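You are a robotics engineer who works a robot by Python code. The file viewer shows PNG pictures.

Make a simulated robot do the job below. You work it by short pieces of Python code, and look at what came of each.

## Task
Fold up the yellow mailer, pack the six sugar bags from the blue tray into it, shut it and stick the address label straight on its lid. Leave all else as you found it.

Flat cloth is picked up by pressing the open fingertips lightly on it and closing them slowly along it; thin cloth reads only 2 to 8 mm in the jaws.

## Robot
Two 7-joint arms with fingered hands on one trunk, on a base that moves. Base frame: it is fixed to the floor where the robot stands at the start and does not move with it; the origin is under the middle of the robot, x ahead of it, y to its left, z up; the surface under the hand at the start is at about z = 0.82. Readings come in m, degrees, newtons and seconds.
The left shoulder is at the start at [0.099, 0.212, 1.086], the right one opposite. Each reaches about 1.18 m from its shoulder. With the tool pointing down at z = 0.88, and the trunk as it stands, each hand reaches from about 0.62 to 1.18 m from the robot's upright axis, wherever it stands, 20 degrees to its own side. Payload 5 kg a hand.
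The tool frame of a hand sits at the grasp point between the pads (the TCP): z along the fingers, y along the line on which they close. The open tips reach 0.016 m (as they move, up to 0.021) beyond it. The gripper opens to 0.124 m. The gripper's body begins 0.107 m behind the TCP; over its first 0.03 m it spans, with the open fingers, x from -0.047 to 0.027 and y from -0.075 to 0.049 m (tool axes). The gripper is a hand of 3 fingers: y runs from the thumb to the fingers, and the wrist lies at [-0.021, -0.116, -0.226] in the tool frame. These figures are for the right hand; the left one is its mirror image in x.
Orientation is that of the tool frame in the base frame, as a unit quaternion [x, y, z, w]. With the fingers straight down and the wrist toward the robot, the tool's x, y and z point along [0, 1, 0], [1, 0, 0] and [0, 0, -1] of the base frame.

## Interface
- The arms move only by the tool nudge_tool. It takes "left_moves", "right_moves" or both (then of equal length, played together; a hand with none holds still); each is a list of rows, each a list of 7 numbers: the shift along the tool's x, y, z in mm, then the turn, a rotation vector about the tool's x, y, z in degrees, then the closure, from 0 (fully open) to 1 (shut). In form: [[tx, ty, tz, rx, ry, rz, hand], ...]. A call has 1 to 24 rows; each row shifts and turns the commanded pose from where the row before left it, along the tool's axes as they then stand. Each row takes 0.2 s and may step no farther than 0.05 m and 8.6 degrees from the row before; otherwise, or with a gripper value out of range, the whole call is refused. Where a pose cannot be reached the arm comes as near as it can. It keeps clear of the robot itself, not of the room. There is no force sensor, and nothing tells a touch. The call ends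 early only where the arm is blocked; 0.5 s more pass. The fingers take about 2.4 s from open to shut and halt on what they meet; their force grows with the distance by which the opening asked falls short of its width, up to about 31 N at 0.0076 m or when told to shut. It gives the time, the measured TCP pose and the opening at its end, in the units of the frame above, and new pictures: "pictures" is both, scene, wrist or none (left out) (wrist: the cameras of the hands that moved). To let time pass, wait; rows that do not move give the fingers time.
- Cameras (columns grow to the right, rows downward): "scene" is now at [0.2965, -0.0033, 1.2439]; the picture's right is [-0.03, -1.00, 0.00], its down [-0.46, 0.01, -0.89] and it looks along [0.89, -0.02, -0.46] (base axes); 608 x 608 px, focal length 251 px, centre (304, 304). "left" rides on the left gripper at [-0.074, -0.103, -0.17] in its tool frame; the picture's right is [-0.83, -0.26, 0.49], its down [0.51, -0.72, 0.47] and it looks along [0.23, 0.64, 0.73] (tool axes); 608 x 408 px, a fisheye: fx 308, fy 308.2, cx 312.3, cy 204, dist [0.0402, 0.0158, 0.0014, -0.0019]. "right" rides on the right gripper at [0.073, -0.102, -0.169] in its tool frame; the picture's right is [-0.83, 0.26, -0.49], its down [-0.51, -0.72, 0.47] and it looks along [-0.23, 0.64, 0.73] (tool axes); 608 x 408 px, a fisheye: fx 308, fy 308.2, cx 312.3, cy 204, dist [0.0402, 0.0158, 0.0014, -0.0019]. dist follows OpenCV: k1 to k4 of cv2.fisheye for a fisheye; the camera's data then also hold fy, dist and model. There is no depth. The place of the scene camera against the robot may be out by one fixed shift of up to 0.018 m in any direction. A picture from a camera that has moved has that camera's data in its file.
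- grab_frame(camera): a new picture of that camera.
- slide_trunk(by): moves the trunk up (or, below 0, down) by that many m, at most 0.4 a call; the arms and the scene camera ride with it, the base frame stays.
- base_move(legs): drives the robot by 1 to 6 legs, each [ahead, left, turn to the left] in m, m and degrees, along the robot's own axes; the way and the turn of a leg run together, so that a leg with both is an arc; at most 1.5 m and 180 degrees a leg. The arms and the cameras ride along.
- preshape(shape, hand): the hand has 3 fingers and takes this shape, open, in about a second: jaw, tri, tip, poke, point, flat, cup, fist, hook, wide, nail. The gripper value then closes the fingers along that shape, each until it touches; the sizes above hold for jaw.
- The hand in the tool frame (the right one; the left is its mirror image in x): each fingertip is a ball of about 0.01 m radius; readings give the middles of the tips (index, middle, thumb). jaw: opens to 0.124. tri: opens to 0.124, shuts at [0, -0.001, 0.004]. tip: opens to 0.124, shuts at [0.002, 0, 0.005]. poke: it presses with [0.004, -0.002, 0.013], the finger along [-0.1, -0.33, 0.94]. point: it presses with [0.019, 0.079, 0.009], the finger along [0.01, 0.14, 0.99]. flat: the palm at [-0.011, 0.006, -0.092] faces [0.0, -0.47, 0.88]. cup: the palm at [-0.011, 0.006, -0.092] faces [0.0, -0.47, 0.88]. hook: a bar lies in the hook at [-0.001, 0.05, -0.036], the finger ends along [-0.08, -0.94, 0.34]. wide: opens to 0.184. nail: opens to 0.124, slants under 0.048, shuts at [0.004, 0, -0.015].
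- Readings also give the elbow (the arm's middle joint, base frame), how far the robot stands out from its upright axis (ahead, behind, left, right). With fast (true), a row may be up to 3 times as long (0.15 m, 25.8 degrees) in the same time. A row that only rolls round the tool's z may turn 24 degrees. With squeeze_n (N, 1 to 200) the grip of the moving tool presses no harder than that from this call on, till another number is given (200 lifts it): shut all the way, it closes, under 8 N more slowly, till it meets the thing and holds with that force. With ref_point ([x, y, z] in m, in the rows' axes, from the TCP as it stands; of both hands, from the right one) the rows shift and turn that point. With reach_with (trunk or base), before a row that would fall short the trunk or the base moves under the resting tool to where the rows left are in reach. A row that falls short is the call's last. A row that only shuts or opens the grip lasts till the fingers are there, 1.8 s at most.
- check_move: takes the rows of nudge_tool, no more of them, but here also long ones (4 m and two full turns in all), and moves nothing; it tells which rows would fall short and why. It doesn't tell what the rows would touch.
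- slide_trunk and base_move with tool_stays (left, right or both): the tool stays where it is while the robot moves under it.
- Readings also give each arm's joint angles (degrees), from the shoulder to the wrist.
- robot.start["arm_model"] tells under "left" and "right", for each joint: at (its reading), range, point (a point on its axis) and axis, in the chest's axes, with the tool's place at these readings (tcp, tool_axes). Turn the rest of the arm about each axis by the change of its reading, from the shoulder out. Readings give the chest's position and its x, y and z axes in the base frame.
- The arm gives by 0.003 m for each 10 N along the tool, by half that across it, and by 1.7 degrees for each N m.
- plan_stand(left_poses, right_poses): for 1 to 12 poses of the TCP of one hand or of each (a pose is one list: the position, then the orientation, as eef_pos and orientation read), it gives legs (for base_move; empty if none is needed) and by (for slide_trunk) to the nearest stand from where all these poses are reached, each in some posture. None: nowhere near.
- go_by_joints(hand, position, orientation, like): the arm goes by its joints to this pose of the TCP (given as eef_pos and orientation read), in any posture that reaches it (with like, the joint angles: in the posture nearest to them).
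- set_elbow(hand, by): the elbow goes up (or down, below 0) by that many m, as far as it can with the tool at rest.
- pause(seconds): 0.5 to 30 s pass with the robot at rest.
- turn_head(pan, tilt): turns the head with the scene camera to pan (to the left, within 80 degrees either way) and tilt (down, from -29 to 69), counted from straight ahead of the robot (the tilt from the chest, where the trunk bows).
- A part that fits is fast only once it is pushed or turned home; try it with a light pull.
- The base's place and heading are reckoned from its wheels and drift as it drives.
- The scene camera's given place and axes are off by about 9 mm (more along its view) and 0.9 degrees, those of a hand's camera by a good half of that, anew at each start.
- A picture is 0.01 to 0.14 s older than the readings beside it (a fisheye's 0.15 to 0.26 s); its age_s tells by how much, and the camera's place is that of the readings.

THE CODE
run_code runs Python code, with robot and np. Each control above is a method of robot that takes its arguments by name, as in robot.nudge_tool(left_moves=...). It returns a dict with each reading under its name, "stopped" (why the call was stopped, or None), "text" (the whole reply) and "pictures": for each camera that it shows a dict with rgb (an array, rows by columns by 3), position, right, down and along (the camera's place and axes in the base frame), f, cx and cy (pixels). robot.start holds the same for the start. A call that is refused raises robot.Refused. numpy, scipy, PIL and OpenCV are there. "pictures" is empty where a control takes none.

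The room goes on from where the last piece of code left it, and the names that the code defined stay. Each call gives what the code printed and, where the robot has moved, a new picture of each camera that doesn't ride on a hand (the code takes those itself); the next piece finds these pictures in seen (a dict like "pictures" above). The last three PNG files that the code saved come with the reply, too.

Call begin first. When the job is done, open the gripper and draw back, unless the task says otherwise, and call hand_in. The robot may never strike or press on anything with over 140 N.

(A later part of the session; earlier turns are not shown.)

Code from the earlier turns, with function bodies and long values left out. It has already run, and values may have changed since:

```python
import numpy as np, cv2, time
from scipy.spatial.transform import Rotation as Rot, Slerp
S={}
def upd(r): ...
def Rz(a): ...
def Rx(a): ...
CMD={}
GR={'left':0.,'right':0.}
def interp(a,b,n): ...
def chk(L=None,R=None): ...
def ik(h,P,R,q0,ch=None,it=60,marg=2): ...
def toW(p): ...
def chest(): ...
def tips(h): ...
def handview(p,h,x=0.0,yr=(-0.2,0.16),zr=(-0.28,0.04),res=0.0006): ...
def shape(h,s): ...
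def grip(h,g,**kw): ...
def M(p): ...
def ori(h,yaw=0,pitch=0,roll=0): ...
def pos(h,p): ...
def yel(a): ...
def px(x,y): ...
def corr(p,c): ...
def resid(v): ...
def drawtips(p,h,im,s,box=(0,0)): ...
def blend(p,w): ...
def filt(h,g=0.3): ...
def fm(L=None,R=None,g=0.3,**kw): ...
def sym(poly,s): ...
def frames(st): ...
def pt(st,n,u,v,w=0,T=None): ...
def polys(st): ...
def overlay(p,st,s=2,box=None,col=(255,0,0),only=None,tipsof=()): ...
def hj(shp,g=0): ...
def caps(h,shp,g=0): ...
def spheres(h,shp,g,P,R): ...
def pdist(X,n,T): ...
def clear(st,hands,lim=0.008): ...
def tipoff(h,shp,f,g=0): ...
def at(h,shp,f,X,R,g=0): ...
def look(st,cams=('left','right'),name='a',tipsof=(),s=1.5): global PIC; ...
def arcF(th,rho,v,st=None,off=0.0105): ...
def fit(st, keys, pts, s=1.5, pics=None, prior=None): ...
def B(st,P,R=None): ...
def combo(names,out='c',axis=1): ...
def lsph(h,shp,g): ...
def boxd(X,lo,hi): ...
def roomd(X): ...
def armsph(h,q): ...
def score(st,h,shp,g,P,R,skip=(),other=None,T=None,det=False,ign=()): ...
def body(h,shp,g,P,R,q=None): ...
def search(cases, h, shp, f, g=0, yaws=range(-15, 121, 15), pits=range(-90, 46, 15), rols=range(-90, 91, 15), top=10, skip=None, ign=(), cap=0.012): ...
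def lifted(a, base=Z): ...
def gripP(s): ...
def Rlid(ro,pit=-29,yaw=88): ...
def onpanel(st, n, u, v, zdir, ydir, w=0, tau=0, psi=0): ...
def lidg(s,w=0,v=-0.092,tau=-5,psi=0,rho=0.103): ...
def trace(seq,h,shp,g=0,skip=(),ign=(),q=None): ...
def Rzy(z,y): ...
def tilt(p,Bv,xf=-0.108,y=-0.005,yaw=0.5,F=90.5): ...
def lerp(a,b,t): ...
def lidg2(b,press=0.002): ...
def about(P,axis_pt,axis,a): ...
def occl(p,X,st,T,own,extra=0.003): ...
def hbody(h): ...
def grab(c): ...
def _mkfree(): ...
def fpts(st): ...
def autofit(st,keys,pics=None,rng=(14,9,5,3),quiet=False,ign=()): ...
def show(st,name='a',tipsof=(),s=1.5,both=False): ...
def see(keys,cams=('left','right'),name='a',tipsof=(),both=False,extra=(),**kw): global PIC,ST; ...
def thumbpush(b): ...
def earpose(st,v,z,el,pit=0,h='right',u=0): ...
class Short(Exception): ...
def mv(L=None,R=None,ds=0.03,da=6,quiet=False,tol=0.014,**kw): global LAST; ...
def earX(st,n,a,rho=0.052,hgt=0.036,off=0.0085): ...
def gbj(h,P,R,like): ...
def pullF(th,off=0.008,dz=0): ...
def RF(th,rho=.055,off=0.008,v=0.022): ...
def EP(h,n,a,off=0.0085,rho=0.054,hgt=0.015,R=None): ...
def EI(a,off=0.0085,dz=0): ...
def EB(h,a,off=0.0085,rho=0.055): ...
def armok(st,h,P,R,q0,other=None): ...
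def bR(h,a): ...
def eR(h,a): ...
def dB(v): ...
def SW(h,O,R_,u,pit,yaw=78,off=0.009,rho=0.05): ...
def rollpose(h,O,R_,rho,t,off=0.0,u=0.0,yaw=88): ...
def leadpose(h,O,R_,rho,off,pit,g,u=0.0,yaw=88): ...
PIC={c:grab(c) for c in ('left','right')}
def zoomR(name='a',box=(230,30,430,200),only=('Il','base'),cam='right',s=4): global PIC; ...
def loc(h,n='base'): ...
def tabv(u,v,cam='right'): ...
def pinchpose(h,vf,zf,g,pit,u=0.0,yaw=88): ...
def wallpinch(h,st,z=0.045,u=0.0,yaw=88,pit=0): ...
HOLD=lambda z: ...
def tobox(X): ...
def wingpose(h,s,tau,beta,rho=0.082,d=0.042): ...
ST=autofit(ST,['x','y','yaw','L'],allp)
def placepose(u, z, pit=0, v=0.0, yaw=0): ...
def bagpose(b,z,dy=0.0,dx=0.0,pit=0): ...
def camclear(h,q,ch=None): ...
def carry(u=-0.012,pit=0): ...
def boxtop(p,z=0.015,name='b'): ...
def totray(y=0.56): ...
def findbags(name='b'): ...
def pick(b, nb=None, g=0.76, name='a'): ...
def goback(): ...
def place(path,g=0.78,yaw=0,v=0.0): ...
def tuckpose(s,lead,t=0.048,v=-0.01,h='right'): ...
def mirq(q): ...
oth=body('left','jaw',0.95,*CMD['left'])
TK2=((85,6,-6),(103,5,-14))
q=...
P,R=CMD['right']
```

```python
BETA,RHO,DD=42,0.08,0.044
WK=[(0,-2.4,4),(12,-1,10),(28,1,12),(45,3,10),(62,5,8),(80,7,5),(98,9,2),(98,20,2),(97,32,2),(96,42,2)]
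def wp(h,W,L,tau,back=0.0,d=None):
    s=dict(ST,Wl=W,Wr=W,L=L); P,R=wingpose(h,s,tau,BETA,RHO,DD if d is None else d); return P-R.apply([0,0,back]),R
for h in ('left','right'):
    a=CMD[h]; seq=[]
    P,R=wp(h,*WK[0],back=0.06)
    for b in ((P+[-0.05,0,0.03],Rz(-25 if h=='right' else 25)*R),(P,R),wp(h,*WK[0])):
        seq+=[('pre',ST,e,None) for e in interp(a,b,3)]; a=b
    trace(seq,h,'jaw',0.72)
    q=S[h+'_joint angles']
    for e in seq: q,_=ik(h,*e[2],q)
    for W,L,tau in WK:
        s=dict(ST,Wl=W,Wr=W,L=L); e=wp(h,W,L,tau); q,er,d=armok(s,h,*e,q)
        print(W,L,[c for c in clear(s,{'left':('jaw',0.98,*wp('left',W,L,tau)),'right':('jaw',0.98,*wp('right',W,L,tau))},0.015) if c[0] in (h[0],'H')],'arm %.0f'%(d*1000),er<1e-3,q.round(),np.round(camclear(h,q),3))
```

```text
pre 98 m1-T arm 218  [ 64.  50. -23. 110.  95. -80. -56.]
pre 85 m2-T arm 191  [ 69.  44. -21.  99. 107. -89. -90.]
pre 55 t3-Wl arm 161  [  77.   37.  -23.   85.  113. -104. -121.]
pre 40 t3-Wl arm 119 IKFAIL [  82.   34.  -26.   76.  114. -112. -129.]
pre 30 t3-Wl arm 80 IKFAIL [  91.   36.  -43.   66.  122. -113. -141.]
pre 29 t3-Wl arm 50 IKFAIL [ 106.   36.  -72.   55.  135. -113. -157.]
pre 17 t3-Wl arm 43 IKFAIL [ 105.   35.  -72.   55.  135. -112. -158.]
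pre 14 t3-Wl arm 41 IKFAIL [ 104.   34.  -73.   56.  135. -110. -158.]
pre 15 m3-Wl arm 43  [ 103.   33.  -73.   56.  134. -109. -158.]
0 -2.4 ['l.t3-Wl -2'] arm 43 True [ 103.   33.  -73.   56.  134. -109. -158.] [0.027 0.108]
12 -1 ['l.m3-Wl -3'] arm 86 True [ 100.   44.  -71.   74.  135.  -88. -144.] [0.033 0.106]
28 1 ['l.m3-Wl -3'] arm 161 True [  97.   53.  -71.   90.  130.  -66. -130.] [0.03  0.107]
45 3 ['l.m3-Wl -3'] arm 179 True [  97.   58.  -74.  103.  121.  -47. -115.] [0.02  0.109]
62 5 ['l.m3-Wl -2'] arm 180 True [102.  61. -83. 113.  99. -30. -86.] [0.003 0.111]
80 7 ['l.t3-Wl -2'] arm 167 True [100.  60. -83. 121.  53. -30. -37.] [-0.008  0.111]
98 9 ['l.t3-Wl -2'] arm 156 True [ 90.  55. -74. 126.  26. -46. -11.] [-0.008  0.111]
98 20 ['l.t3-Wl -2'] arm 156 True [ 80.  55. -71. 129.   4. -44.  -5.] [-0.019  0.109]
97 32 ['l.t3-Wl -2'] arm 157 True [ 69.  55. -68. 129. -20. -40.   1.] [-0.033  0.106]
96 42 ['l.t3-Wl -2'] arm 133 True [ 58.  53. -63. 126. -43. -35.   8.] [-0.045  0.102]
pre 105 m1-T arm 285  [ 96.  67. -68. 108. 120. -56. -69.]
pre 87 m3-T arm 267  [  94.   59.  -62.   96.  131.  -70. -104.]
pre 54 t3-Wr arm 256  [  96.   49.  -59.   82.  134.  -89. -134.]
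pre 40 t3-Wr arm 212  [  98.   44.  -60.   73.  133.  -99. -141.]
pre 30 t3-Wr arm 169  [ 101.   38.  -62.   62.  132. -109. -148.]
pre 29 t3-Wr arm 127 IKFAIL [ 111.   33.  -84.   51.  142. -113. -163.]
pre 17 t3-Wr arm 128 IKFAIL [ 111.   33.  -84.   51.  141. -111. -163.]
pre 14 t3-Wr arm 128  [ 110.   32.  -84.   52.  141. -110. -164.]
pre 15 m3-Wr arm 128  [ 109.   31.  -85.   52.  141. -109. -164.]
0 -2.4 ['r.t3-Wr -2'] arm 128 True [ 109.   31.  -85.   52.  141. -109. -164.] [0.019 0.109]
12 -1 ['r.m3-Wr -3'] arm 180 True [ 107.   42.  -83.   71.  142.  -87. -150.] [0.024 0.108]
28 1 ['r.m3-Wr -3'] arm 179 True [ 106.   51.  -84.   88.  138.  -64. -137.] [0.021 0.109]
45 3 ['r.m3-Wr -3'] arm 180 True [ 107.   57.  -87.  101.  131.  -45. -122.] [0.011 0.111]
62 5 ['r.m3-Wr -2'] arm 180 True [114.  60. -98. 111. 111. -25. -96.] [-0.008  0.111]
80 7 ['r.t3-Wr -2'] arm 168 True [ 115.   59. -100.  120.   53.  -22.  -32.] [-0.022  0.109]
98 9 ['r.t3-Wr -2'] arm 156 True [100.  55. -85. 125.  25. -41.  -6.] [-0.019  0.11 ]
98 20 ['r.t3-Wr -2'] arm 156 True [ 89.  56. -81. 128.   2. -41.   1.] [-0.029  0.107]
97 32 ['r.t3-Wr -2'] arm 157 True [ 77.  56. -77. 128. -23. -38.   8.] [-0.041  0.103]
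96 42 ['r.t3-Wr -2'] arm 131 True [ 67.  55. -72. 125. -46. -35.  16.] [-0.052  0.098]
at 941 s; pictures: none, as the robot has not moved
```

```python
WK[0]=(0,-2.4,20); WK[1]=(13,0,14)
APP={}
for h in ('left','right'):
    sv=1 if h=='left' else -1
    a=CMD[h]; seq=[]
    P,R=wp(h,*WK[0])
    APP[h]=[(P+[-0.075,sv*0.05,0.045],Rz(sv*25)*R),(P+[-0.008,sv*0.028,0.05],R),(P,R)]
    for b in APP[h]:
        seq+=[('pre',ST,e,None) for e in interp(a,b,3)]; a=b
    trace(seq,h,'jaw',0.75)
chk(L=APP['left'],R=APP['right'])
```

```text
pre 104 i3-Sl arm 226  [ 62.  52. -23. 114.  91. -77. -50.]
pre 94 m3-Wl arm 207  [ 63.  48. -20. 108. 101. -79. -81.]
pre 69 t3-Wl arm 183  [  67.   43.  -20.   99.  109.  -89. -110.]
pre 46 t3-Wl arm 174  [  73.   40.  -23.   90.  111.  -96. -117.]
pre 28 t3-Wl arm 132  [  79.   36.  -26.   81.  112. -104. -124.]
pre 22 t3-Wl arm 95 IKFAIL [  85.   32.  -30.   70.  112. -112. -131.]
pre 9 t3-Wl arm 83 IKFAIL [  84.   31.  -30.   70.  111. -111. -132.]
pre 8 t3-Wl arm 74 IKFAIL [  84.   30.  -31.   69.  110. -110. -134.]
pre 9 m3-Wl arm 67  [  83.   29.  -31.   69.  109. -109. -135.]
pre 110 m1-T arm 290  [ 97.  68. -70. 112. 114. -52. -61.]
pre 97 m3-Wr arm 276  [ 93.  64. -65. 105. 125. -58. -95.]
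pre 69 t3-Wr arm 260  [  92.   58.  -60.   96.  131.  -70. -124.]
pre 46 t3-Wr arm 244  [  94.   53.  -61.   87.  132.  -80. -130.]
pre 27 t3-Wr arm 233  [  97.   46.  -62.   78.  132.  -90. -136.]
pre 22 t3-Wr arm 185  [ 100.   40.  -63.   67.  132. -100. -142.]
pre 9 t3-Wr arm 182  [  99.   39.  -63.   67.  131.  -99. -143.]
pre 8 t3-Wr arm 180  [  99.   38.  -64.   66.  131.  -98. -144.]
pre 9 m3-Wr arm 177  [  98.   37.  -64.   65.  130.  -97. -145.]
every row is in reach
left fingertips at the last pose, as now bent (base frame): [[0.843, 0.107, 0.97], [0.852, 0.094, 0.988], [0.89, 0.128, 0.974]]
right fingertips at the last pose, as now bent (base frame): [[0.885, -0.18, 0.971], [0.889, -0.163, 0.99], [0.945, -0.186, 0.975]]
at 941 s; pictures: scene
```

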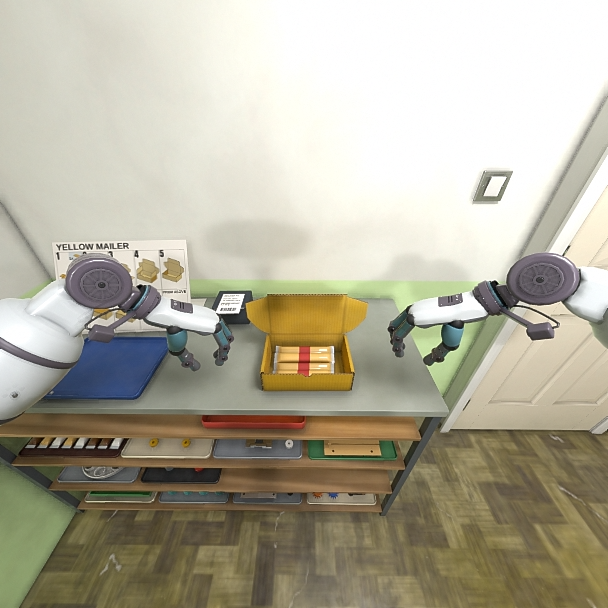

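```python
print(toW(S['left_elbow']),toW(S['right_elbow']))
dz=toW(S['right_elbow'])[2]-toW(S['left_elbow'])[2]
upd(robot.set_elbow(hand='left',by=float(dz))); print(toW(S['left_elbow']),S['left_joint angles'])
fm(L=[APP['left'][0]+(0.74,)],R=[APP['right'][0]+(0.74,)],ds=0.025,da=5)
print(toW(S['left_elbow']),toW(S['right_elbow']))
fm(L=[APP['left'][1]],R=[APP['right'][1]],ds=0.02,da=5)
print(toW(S['left_elbow']),toW(S['right_elbow']))
see(['x','y','yaw','L','T','Wl','Wr'],('left','right'),'a',extra=('scene',),both=True)
```

```text
[-0.4291  0.5839  0.1865] [-0.4598 -0.6526  0.362 ]
[-0.4294  0.6442  0.3594] [100.6, 69.1, -75.6, 117.8, 95.8, -55.9, -20.0]
left [0.0115 0.1967 0.2003] err [ 0.8 -0.3 -1.2] [-0.2  0.1 -0. ] w 0.0313 q [92, 61, -61, 99, 131, -67, -123]
right [ 0.0121 -0.2067  0.2017] err [-0.7 -0.4  0.2] [-0.1  0.1 -0.2] w 0.0314 q [92, 59, -60, 96, 131, -70, -123]
[-0.3864  0.6138  0.3096] [-0.3886 -0.6073  0.3046]
left [0.0775 0.1742 0.2049] err [-0.3 -0.8 -1.6] [-0.2  0.2  0.1] w 0.0313 q [100, 43, -62, 70, 133, -97, -141]
right [ 0.0791 -0.1857  0.2068] err [-0.7 -1.3  0.3] [0.  0.4 0.1] w 0.0314 q [100, 40, -62, 67, 132, -100, -142]
[-0.2675  0.5081  0.3067] [-0.2684 -0.4952  0.3046]
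{'x': 0.0114, 'y': -0.0052, 'yaw': 0.0, 'L': -1.0, 'T': 59.7, 'Wl': -0.9, 'Wr': -1.2} n 570 med px 0.48 weak: []
at 950 s; pictures: scene, a.png
```

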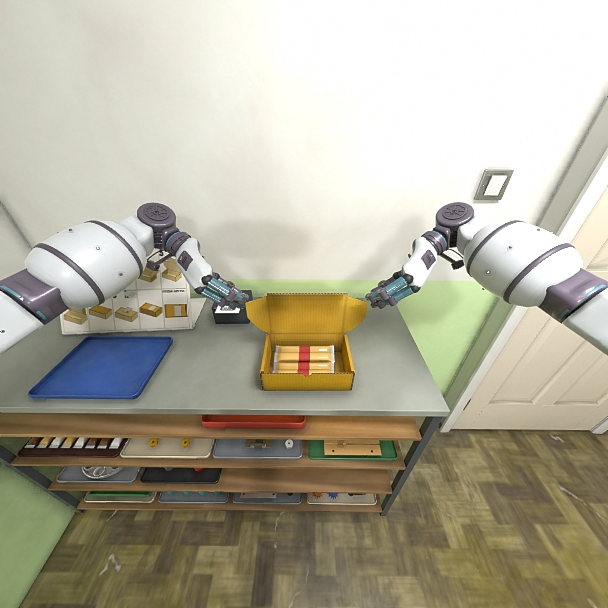

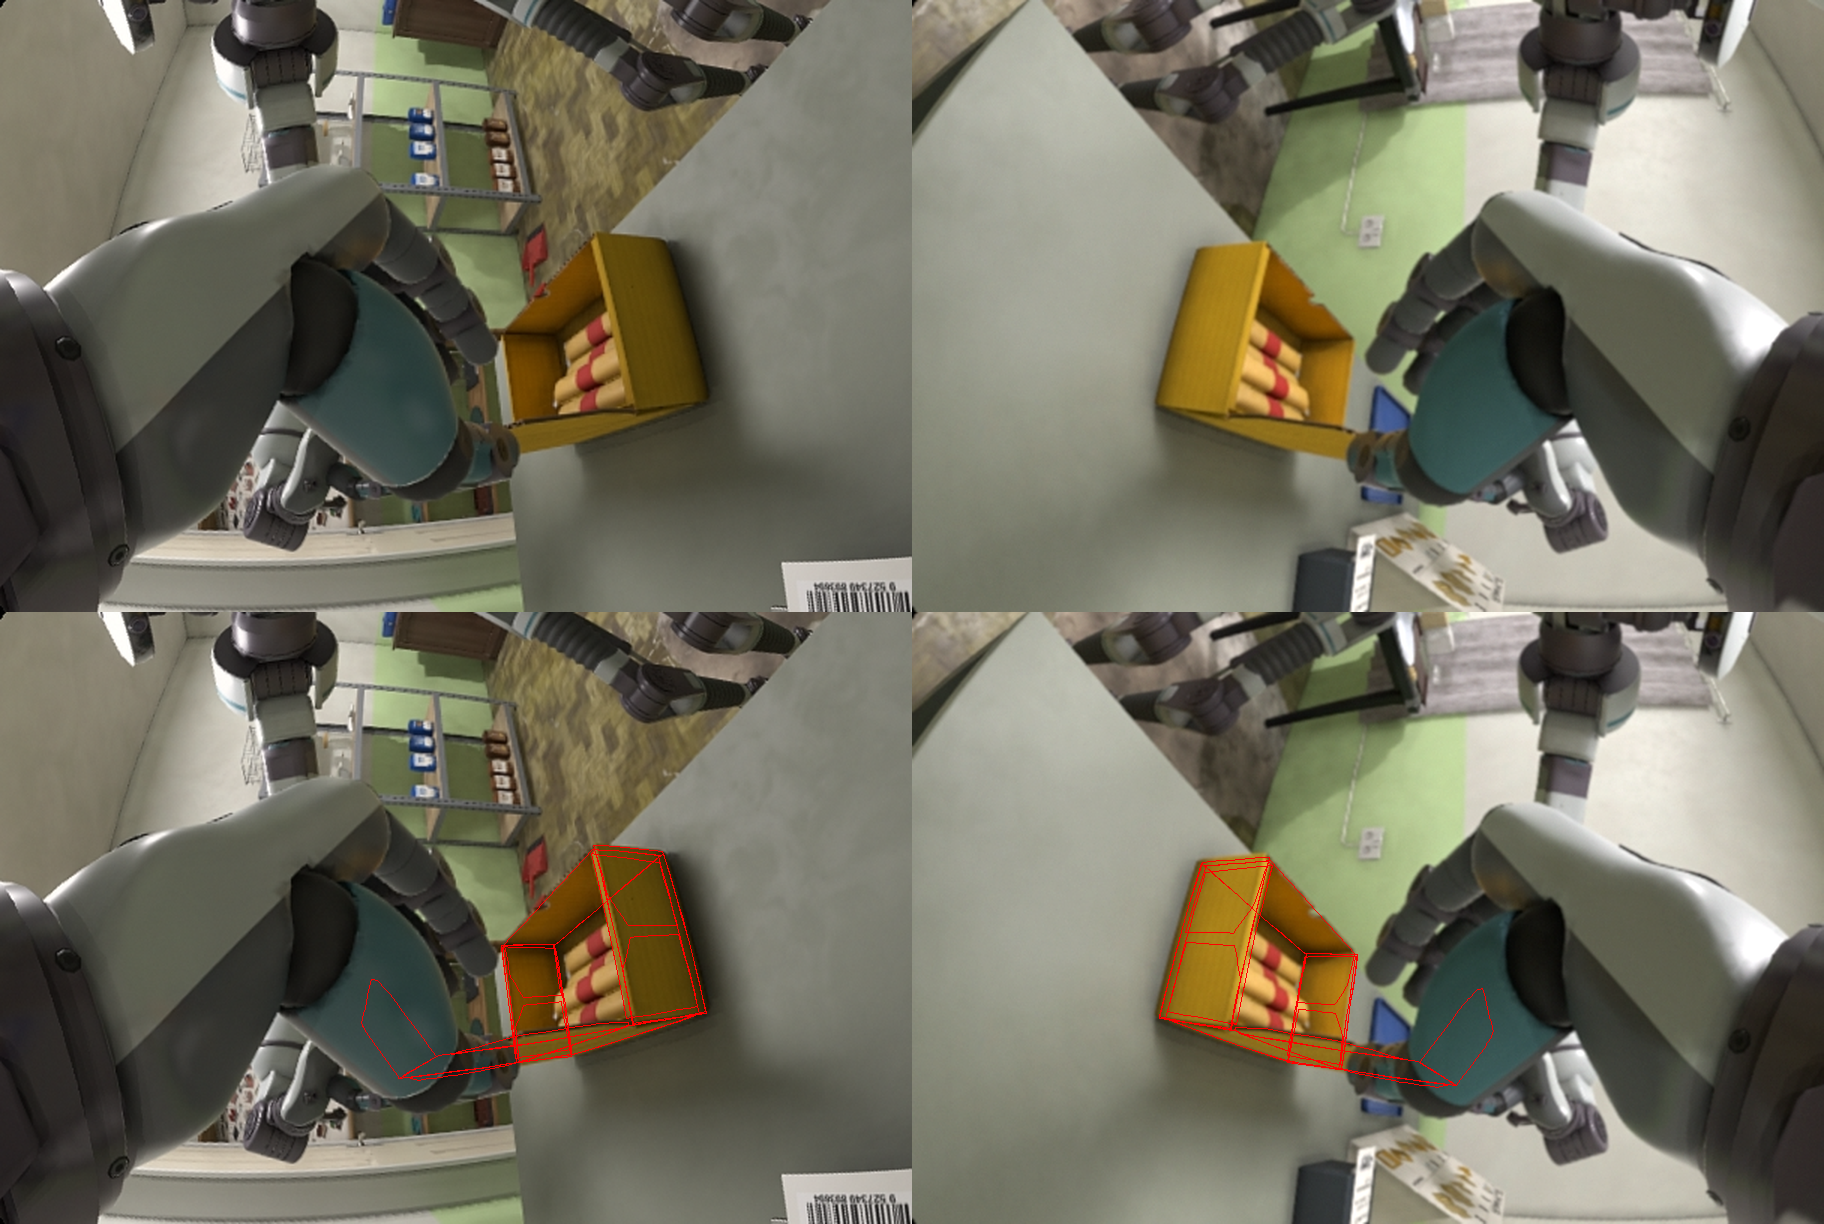

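```python
ST.update(x=0.0108,y=-0.0052,yaw=0.15,L=-1.6,T=65,Wl=0,Wr=0)
def both(items,g=1,**kw):
    return mv(L=[wp('left',*a)+(g,) for a in items],R=[wp('right',*a)+(g,) for a in items],**kw)
fm(L=[wp('left',0,-1.6,20)],R=[wp('right',0,-1.6,20)],ds=0.01)
def grip2(g,**kw):
    r=upd(robot.nudge_tool(left_moves=[[0,0,0,0,0,0,float(g)]],right_moves=[[0,0,0,0,0,0,float(g)]],**kw)); GR['left']=GR['right']=g
grip2(1,squeeze_n=9)
both([(13,-1,13)],ds=0.004,da=3)
grip2(1,squeeze_n=27)
print(loc('left','Wl'),loc('right','Wr'))
both([(30,0,12),(48,2,10)],ds=0.004,da=3)
ST.update(Wl=40,Wr=40,L=4)
see(['x','y','yaw','L','Wl','Wr'],('left','right'),'a',extra=('scene',),both=True)
print(loc('left','Wl'),loc('right','Wr'))
```

```text
left [0.0857 0.1478 0.1558] err [-0.2  1.1 -0.7] [ 0.2 -0.1  0.2] w 0.0313 q [97, 40, -64, 69, 130, -94, -144]
right [ 0.0867 -0.1558  0.1566] err [0.  1.  0.1] [ 0.1  0.1 -0.1] w 0.0314 q [97, 38, -63, 67, 129, -97, -145]
left [0.0738 0.1465 0.1569] err [-1.   1.1 -0.2] [0.2 0.1 0.1] w 0.0024 q [95, 44, -62, 77, 129, -87, -138]
right [ 0.0765 -0.1566  0.158 ] err [ 0.8 -1.2  0.9] [ 0.1 -0.2  0.1] w 0.0027 q [95, 41, -62, 74, 129, -89, -140]
[[0.216  0.1504 0.0209]
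 [0.2332 0.1342 0.0169]
 [0.2235 0.1538 0.0036]] [[ 0.2169 -0.1524  0.0194]
 [ 0.2344 -0.1333  0.016 ]
 [ 0.2246 -0.1537  0.0016]]
left [0.0463 0.1302 0.1566] err [-0.1 -0.  -0. ] [0.2 0.  0.1] w 0.001 q [91, 57, -65, 104, 114, -49, -107]
right [ 0.0483 -0.1405  0.1576] err [ 1.2 -0.1  1. ] [-0.2  0.   0.3] w 0.0014 q [90, 55, -64, 102, 115, -52, -110]
{'x': 0.0082, 'y': -0.0054, 'yaw': -0.1, 'L': -3.3, 'Wl': 51.2, 'Wr': 52.4} n 557 med px 0.59 weak: []
[[ 0.2126  0.1574  0.0085]
 [ 0.2309  0.1421  0.0108]
 [ 0.2212  0.1557 -0.0087]] [[ 0.2134 -0.1568  0.0058]
 [ 0.233  -0.1402  0.01  ]
 [ 0.2216 -0.1524 -0.0093]]
at 959 s; pictures: scene, a.png
```

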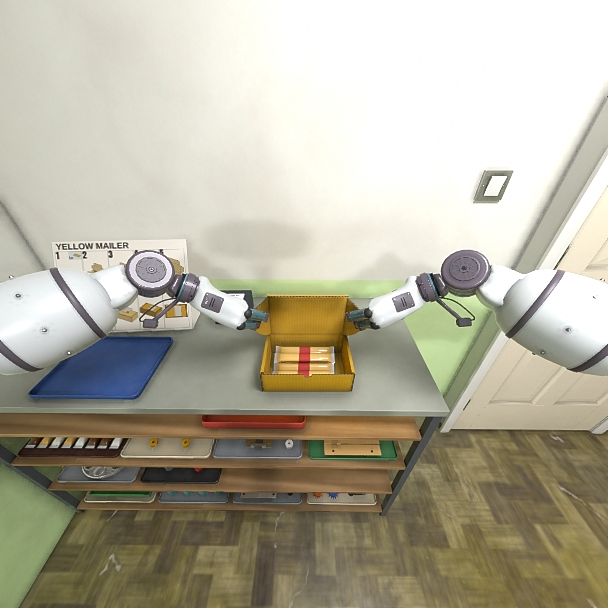

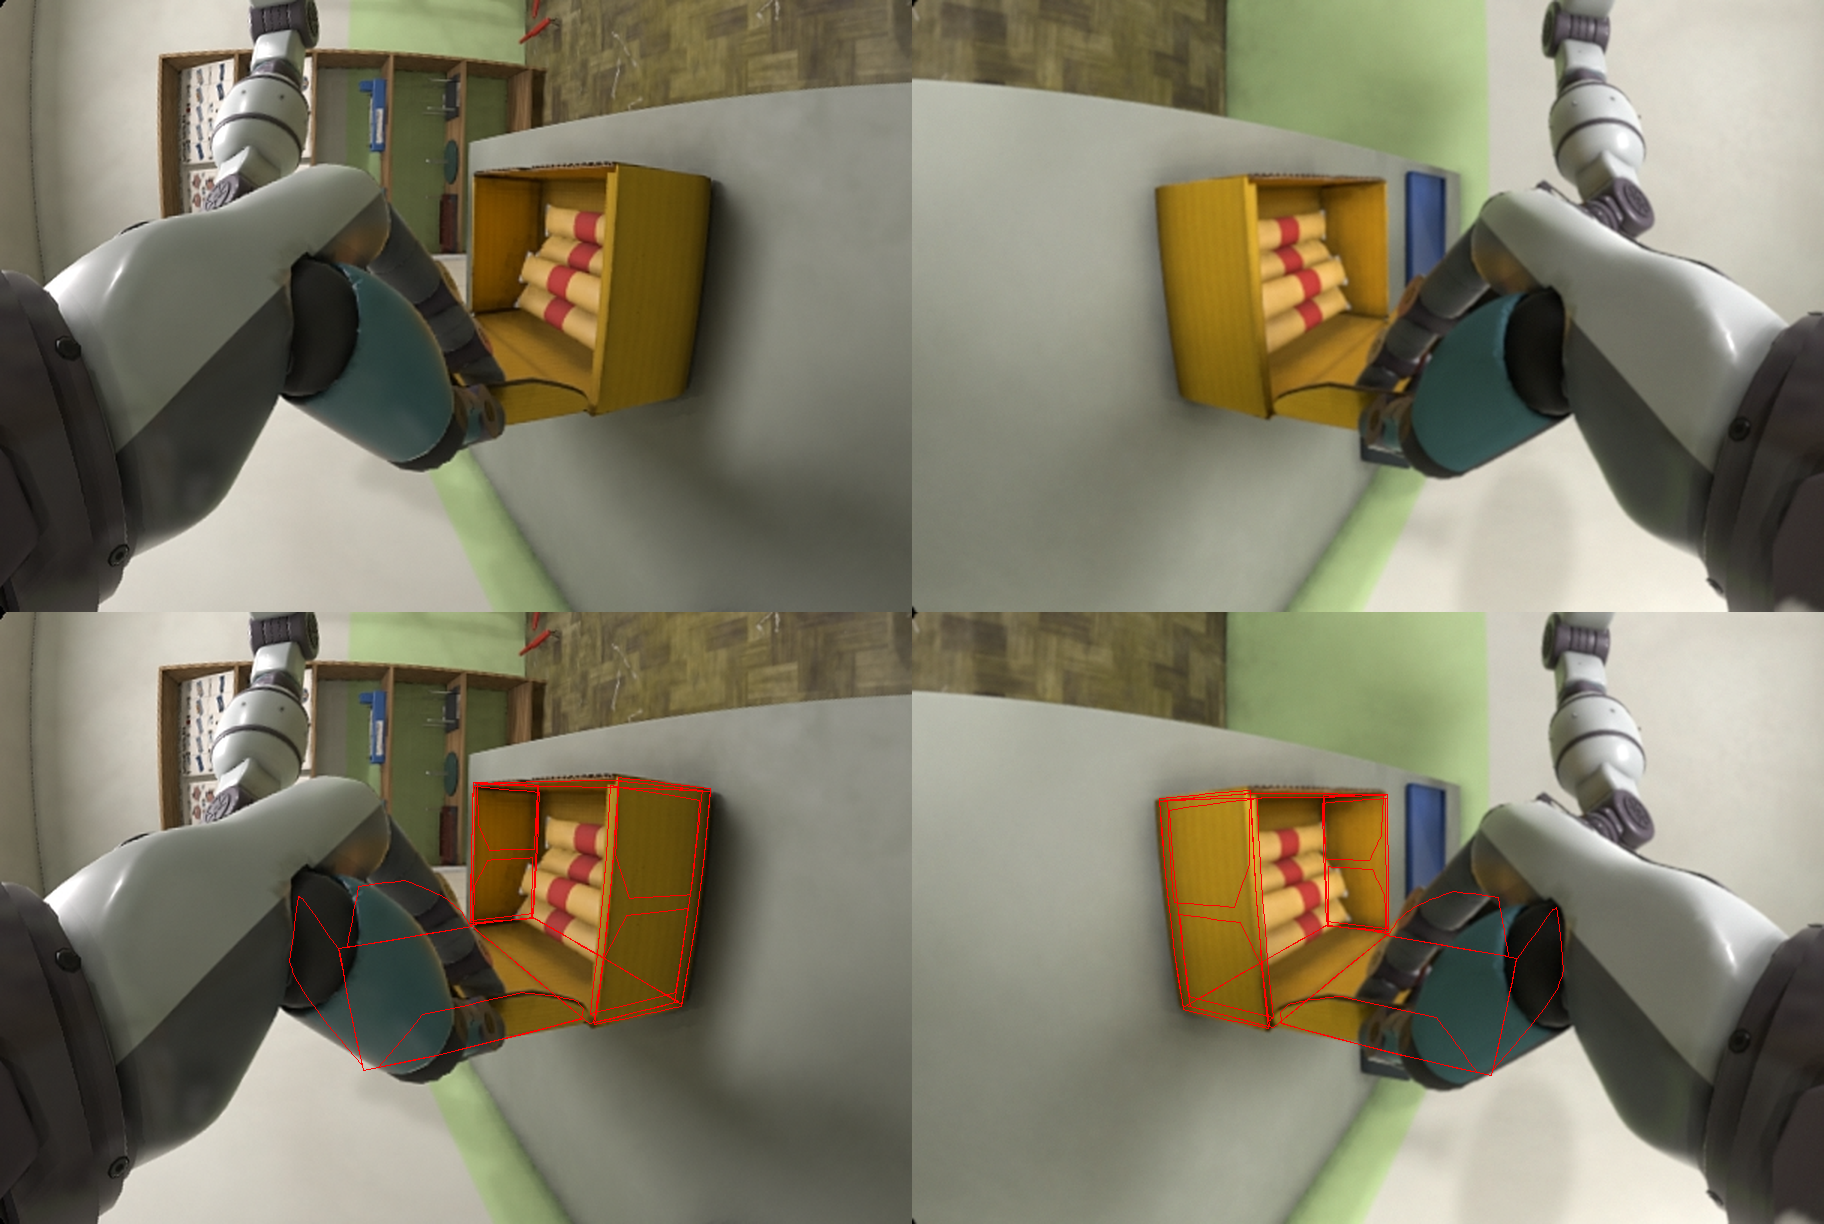

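```python
def getG():
    G={}
    for h in ('left','right'):
        T=frames(ST)['W'+h[0]]; Rw=Rot.from_matrix(T[:3,:3]); P,R=CMD[h]
        G[h]=(Rw.inv().apply(P-T[:3,3]),Rw.inv()*R)
    return G
GW=getG()
def wq(h,W,L,dtau=0):
    T=frames(dict(ST,Wl=W,Wr=W,L=L))['W'+h[0]]; Rw=Rot.from_matrix(T[:3,:3]); p,r=GW[h]; sv=1 if h=='left' else -1
    return T[:3,3]+Rw.apply(p),Rw*Rx(sv*dtau)*r
def both(items,g=1,**kw):
    return mv(L=[wq('left',*a)+(g,) for a in items],R=[wq('right',*a)+(g,) for a in items],**kw)
both([(66,-1,0),(82,2,-1),(95,5,-2)],ds=0.004,da=3)
ST.update(Wl=95,Wr=95,L=5)
see(['x','y','yaw','L','Wl','Wr'],('left','right'),'a',extra=('scene',),both=True)
print(loc('left','Wl'),loc('right','Wr'))
```

```text
left [0.0254 0.0947 0.1515] err [0.9 2.  1.2] [-0.2 -0.   0.1] w 0.001 q [84, 53, -66, 126, 29, -52, -19]
right [ 0.0257 -0.1066  0.1508] err [ 0.3 -1.7  0.3] [ 0.2 -0.1 -0. ] w 0.0003 q [85, 53, -66, 125, 32, -48, -23]
{'x': 0.0054, 'y': -0.0073, 'yaw': -0.9, 'L': 4.9, 'Wl': 92.4, 'Wr': 96.4} n 462 med px 0.58 weak: []
[[ 0.2125  0.1554  0.0066]
 [ 0.2316  0.1403  0.0072]
 [ 0.2213  0.1533 -0.0103]] [[ 0.2125 -0.1527  0.0081]
 [ 0.2314 -0.1375  0.0093]
 [ 0.2205 -0.1484 -0.0086]]
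at 963 s; pictures: scene, a.png
```

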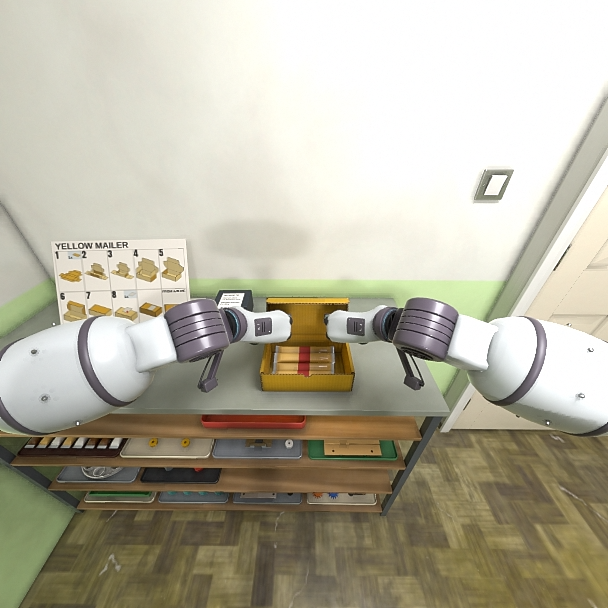

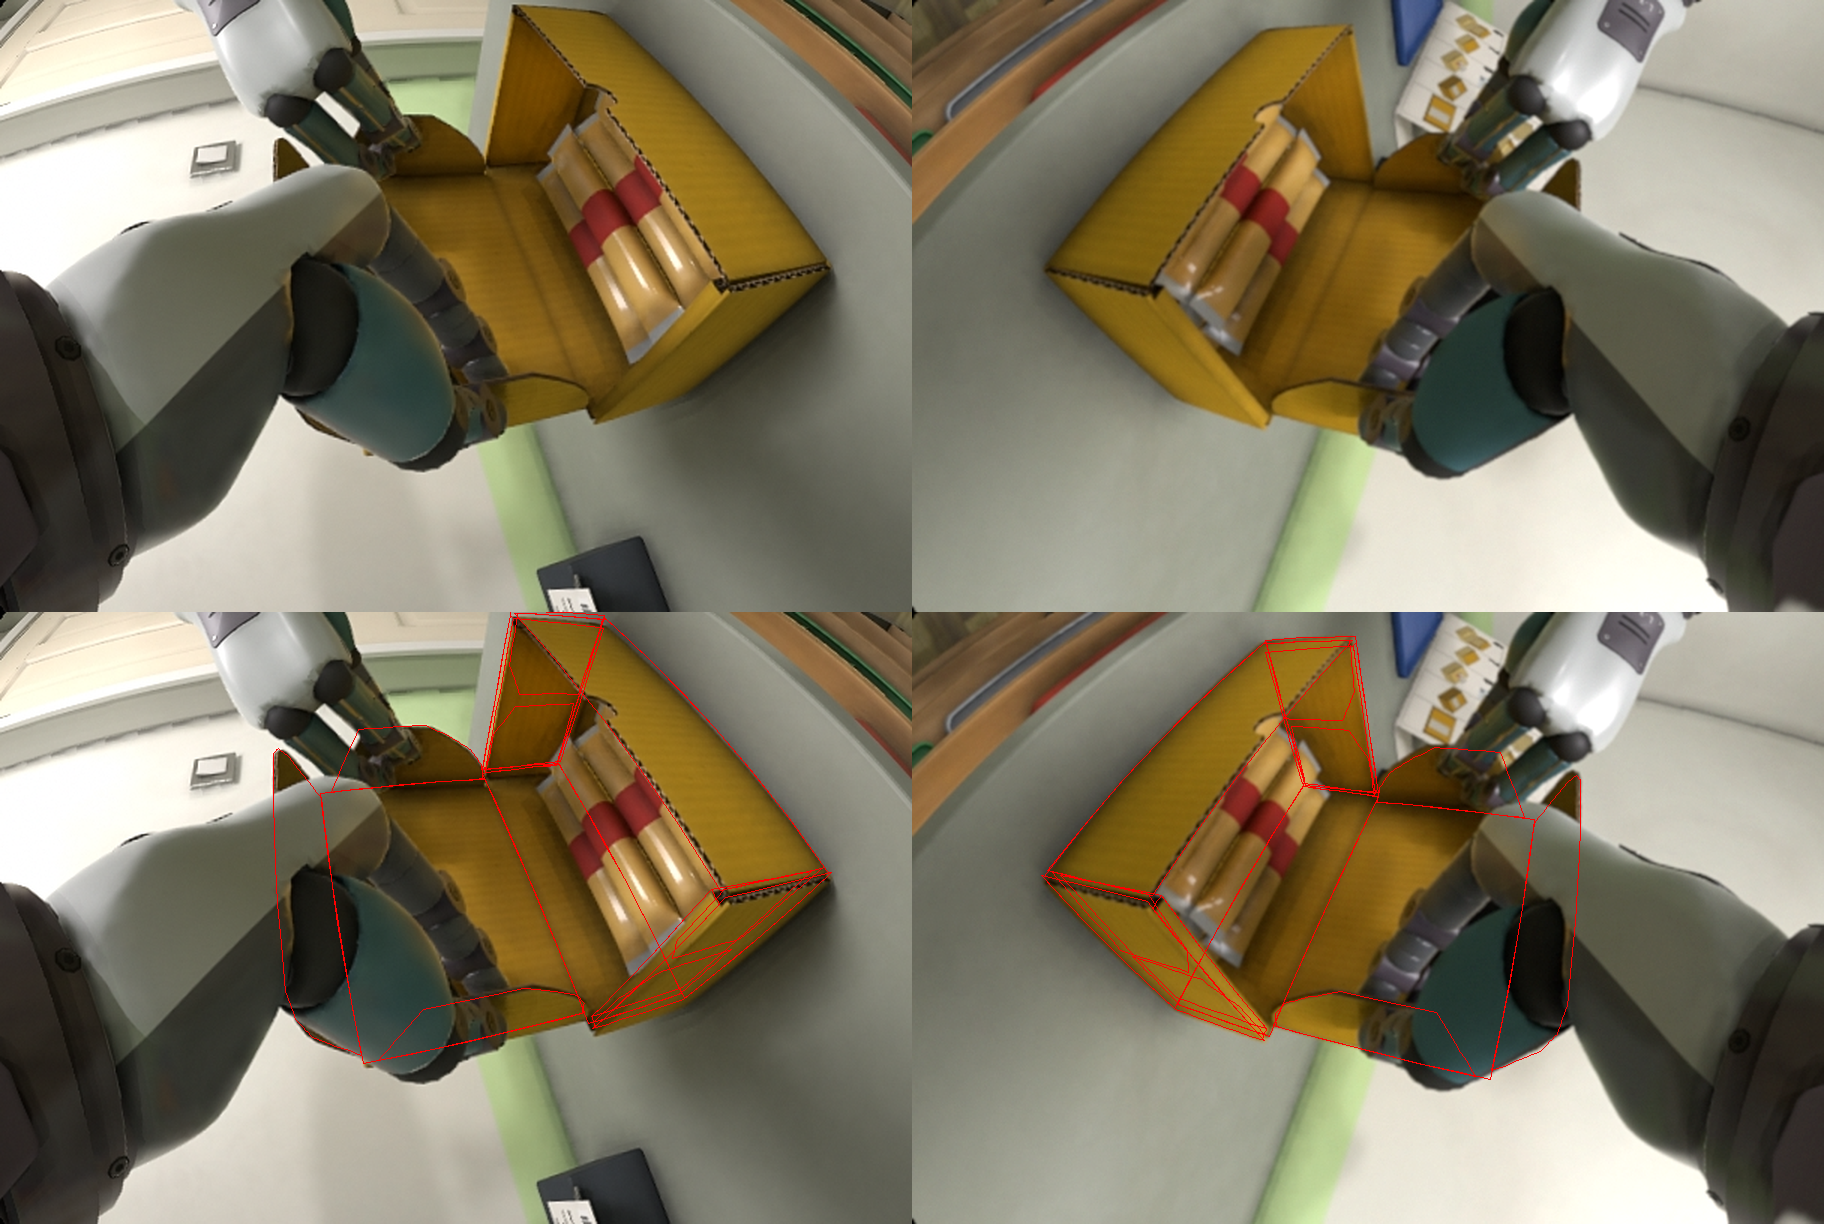

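```python
HP=pt(ST,'L',0.1418,0); HA=dB([0,-1,0]); L0=ST['L']; C0={h:CMD[h] for h in CMD}
def lidrot(h,L): return about(C0[h],HP,HA,L-L0)
for L in (25,40,45):
    print(L,clear(dict(ST,L=L),{h:('jaw',0.98,*lidrot(h,L)) for h in C0},0.015))
Ls=(12,19,26,33,40)
mv(L=[lidrot('left',L)+(1,) for L in Ls],R=[lidrot('right',L)+(1,) for L in Ls],ds=0.004,da=2.5)
ST.update(L=38)
see(['x','y','yaw','L','Wl','Wr','T'],('left','right'),'a',extra=('scene',),both=True)
print(loc('left','Wl'),loc('right','Wr'))
```

```text
25 ['l.t3-Wl -3', 'r.t3-Wr -3']
40 ['l.i1-F 13', 'l.t3-Wl -3', 'r.i1-F 14', 'r.t3-Wr -3']
45 ['l.i1-F 1', 'l.t1-Fel 11', 'l.t1-Ol 6', 'l.t2-Sl 7', 'l.t2-Il 10', 'l.t3-Wl -3', 'r.i1-F 2', 'r.t1-Fer 12', 'r.t1-Or 7', 'r.t1-Sr 9', 'r.t1-Ir 12', 'r.t3-Wr -3']
left [-0.0114  0.094   0.1062] err [-1.6  0.7  1.3] [-0.2  0.   0.3] w 0.0002 q [52, 50, -56, 126, -42, -36, 1]
right [-0.011  -0.1054  0.1078] err [-1.2 -1.   0.4] [0.  0.1 0.2] w 0.0004 q [50, 49, -53, 126, -37, -31, -6]
{'x': 0.0147, 'y': -0.0058, 'yaw': -0.5, 'L': 43.3, 'Wl': 96.6, 'Wr': 94.7, 'T': 56.5} n 254 med px 0.82 weak: []
[[ 0.2218  0.1597  0.0052]
 [ 0.2412  0.1426  0.0074]
 [ 0.2305  0.1559 -0.0115]] [[ 0.2201 -0.1561  0.008 ]
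 [ 0.2398 -0.141   0.0087]
 [ 0.2303 -0.1524 -0.0085]]
at 966 s; pictures: scene, a.png
```

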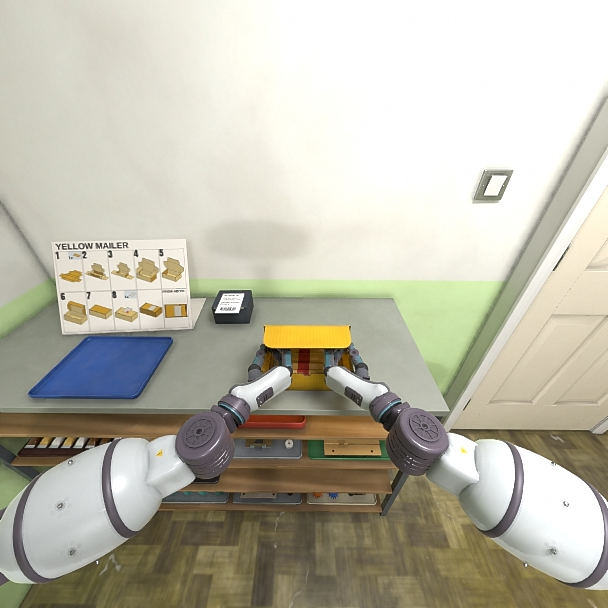

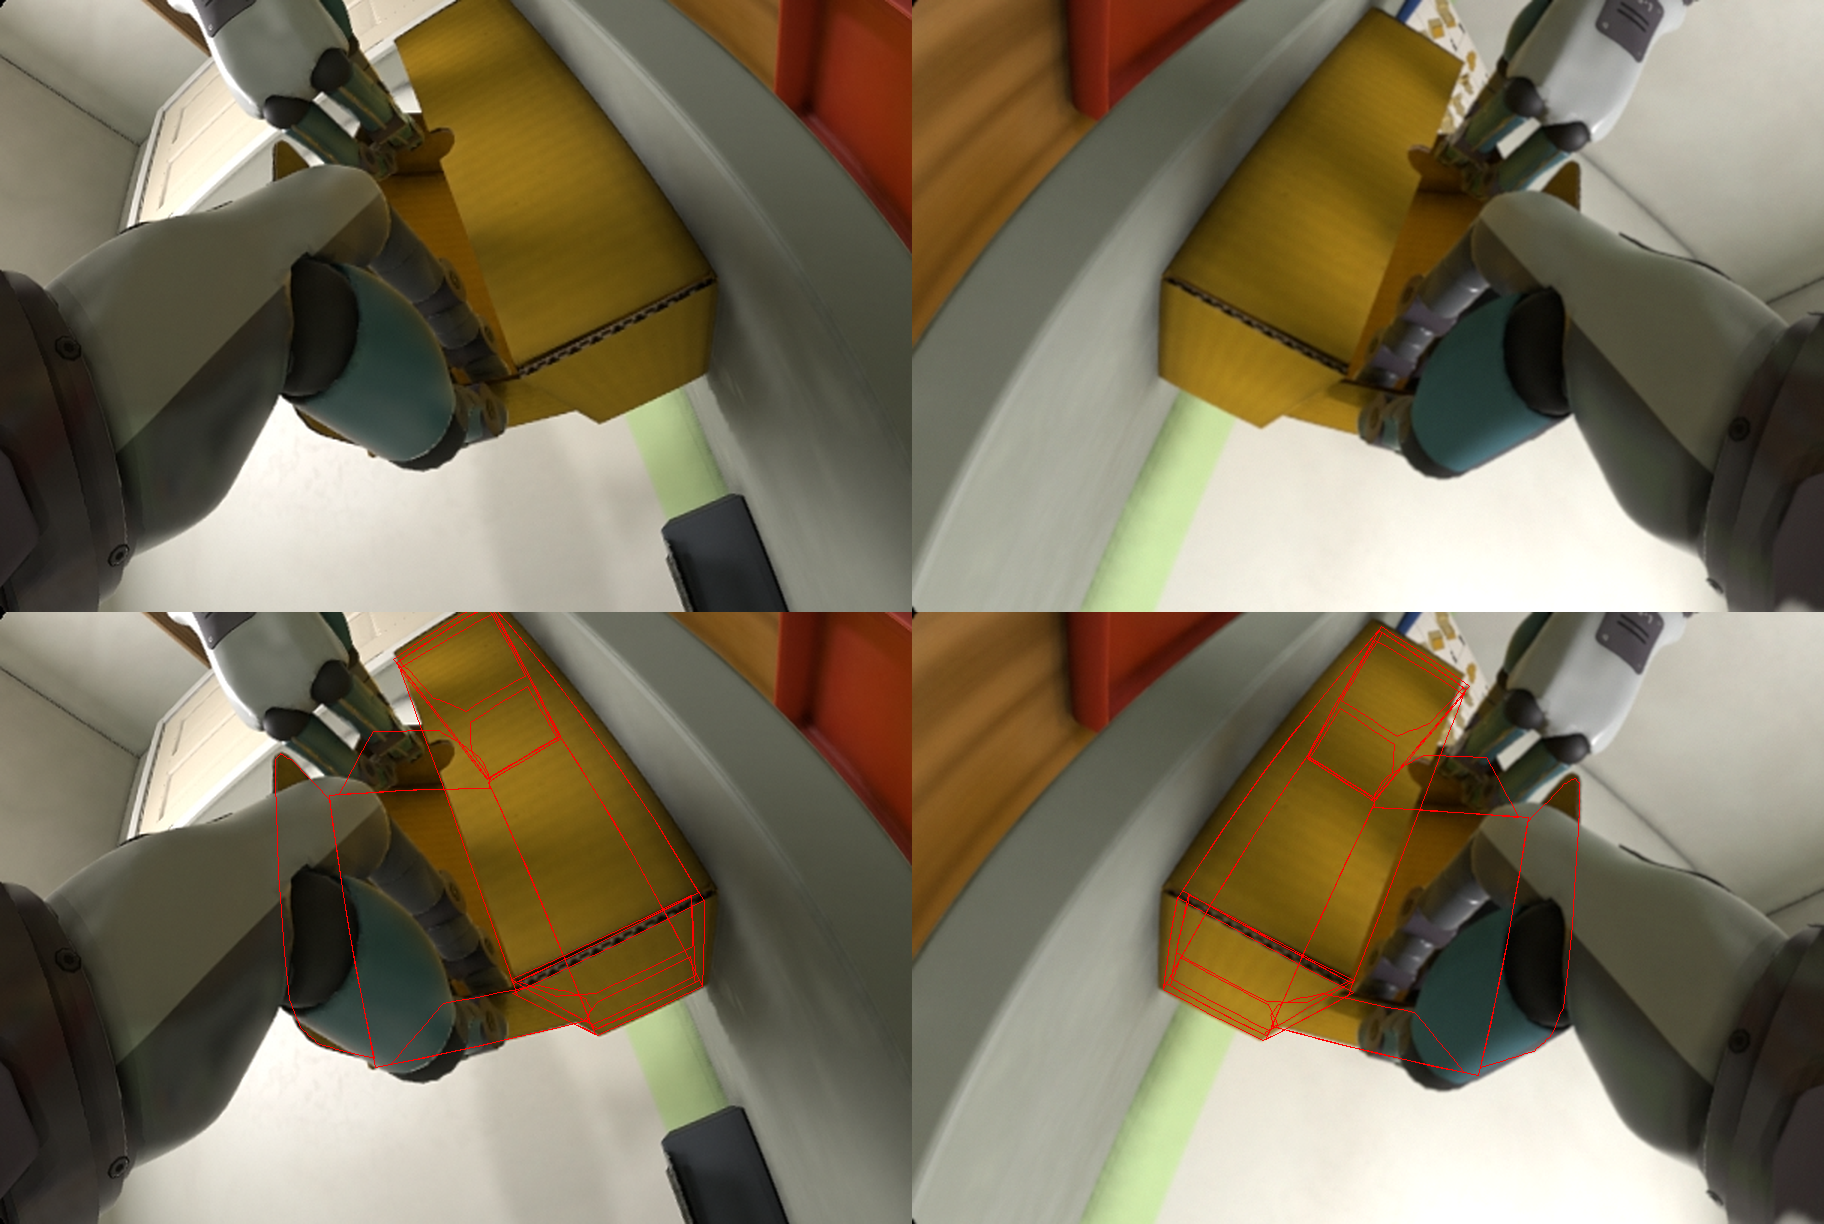

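```python
ST.update(x=0.0055,y=-0.007,yaw=-0.8,L=40,T=65,Wl=93,Wr=96)
pts=[('left','F',-0.0695,0.113,716,277),('left','F',-0.1398,0.112,515,372),('left','F',-0.1398,-0.112,394,40),('left','Ol',0.071,0.187,598,423),('left','Ol',0.071,0.1158,709,372),
('right','F',-0.0695,-0.113,1164-912,277),('right','F',-0.1398,-0.112,1350-912,375),('right','F',-0.1398,0.112,1462-912,62),('right','Or',0.071,-0.187,1260-912,427),('right','Or',0.071,-0.1158,1160-912,375),('right','F',-0.0695,0.113,1374-912,8)]
t=fit(ST,['x','y','yaw','F','pit','z'],pts)
ST=fit(ST,['x','y','yaw','F'],pts)
allp=dict(PIC); allp['scene']=grab('scene')
ST=autofit(ST,['L','T'],allp,rng=(8,5,3))
show(ST,'a',both=False); print(loc('left','Wl'),loc('right','Wr'))
```

```text
{'x': 0.0136, 'y': -0.0056, 'yaw': -0.1, 'F': 87.5, 'pit': -0.6, 'z': -0.0033} res [-3.6 -1.8  1.6 -6.4  3.2  1.6  1.7 -0.6 -1.4  0.5  4.7 -1.2 -1.6 -6.9  2.5  4.3  0.7 -0.7  0.2 -0.6  0.8  3.2]
{'x': 0.012, 'y': -0.0057, 'yaw': -0.2, 'F': 90.0} res [-10.8   0.6  -3.8  -2.1   0.8   5.5  -1.1   0.2  -4.    1.3  11.3   1.3   3.3  -2.6   4.4   8.1   3.2   0.6   2.6   0.5   4.9   4.3]
{'L': 42.1, 'T': 59.6} n 240 med px 0.61 weak: []
[[ 0.2186  0.1585  0.0087]
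 [ 0.2384  0.1417  0.0098]
 [ 0.2273  0.1558 -0.0083]] [[ 0.2175 -0.1562  0.0069]
 [ 0.2376 -0.1415  0.0079]
 [ 0.2279 -0.1524 -0.0096]]
at 966 s; pictures: a.png
```

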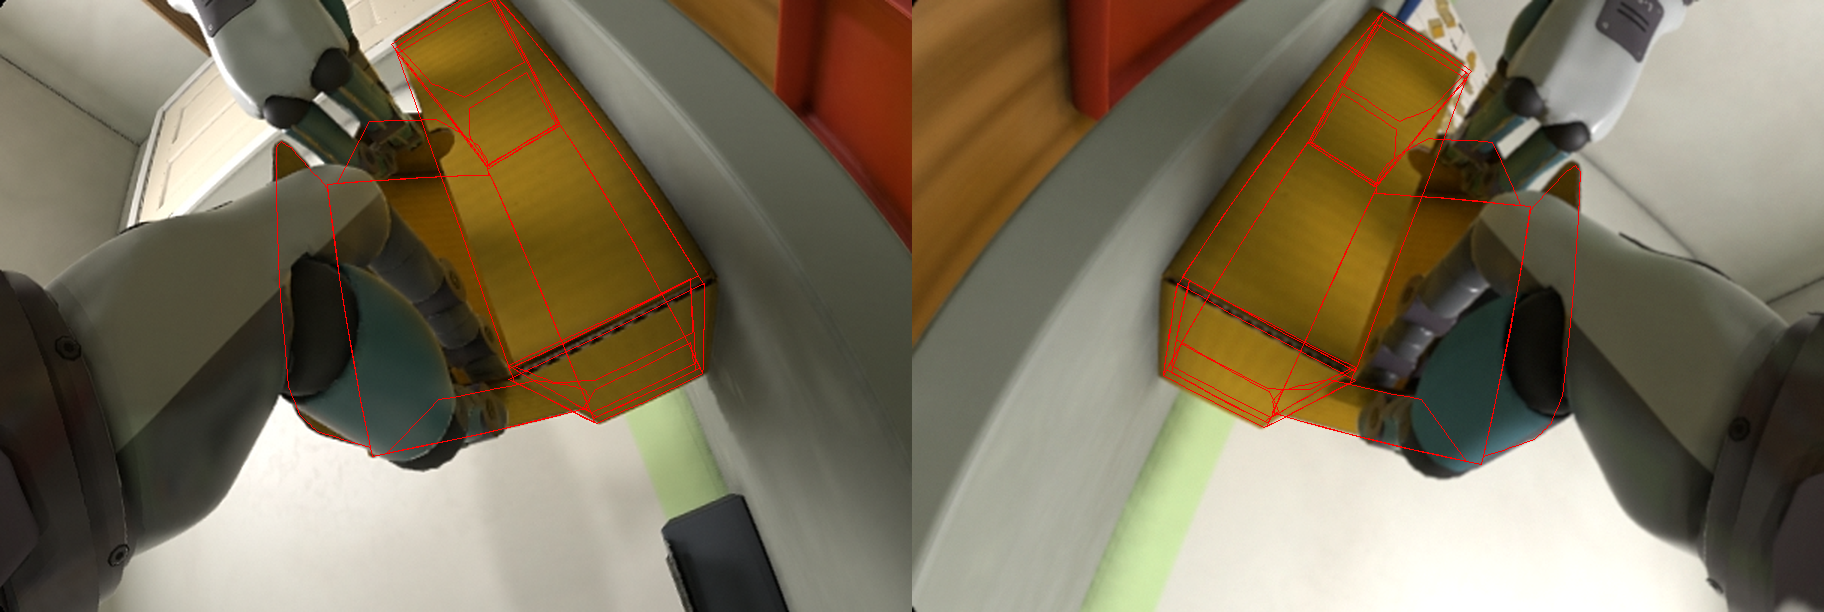

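```python
grip('right',0.9); grip('right',0.8)
P,R=CMD['right']
mv(R=[(P-R.apply([0,0,0.05])+[0,-0.003,0.002],R)],ds=0.008)
fm(R=[(P-R.apply([0,0,0.10])+[0,-0.03,0.01],R)],ds=0.015)
fm(R=[(np.array([-0.13,-0.19,0.17]),ori('right',55,-25))],ds=0.02)
fm(R=[(np.array([-0.07,-0.22,0.14]),ori('right',72,0))],ds=0.02)
see([],('left','right'),'a',both=True)
```

```text
right [-0.0594 -0.0992  0.1094] err [-0.2  0.7  0.2] [-0.3 -0.1 -0.1] w 0.0253 q [45, 50, -52, 132, -40, -34, -7]
right [-0.1086 -0.1212  0.1175] err [ 0.1 -1.9  0.5] [-0.2 -0.1 -0. ] w 0.0253 q [39, 55, -50, 138, -44, -36, -4]
right [-0.1296 -0.1885  0.1684] err [ 0.4  1.5 -1.6] [ 0.   0.  -0.2] w 0.0253 q [72, 78, -53, 131, 90, -28, -12]
right [-0.0704 -0.2196  0.1428] err [-0.4  0.4  2.8] [0.2 0.1 0.2] w 0.0253 q [87, 62, -57, 113, 96, -67, -29]
at 977 s; pictures: scene, a.png
```

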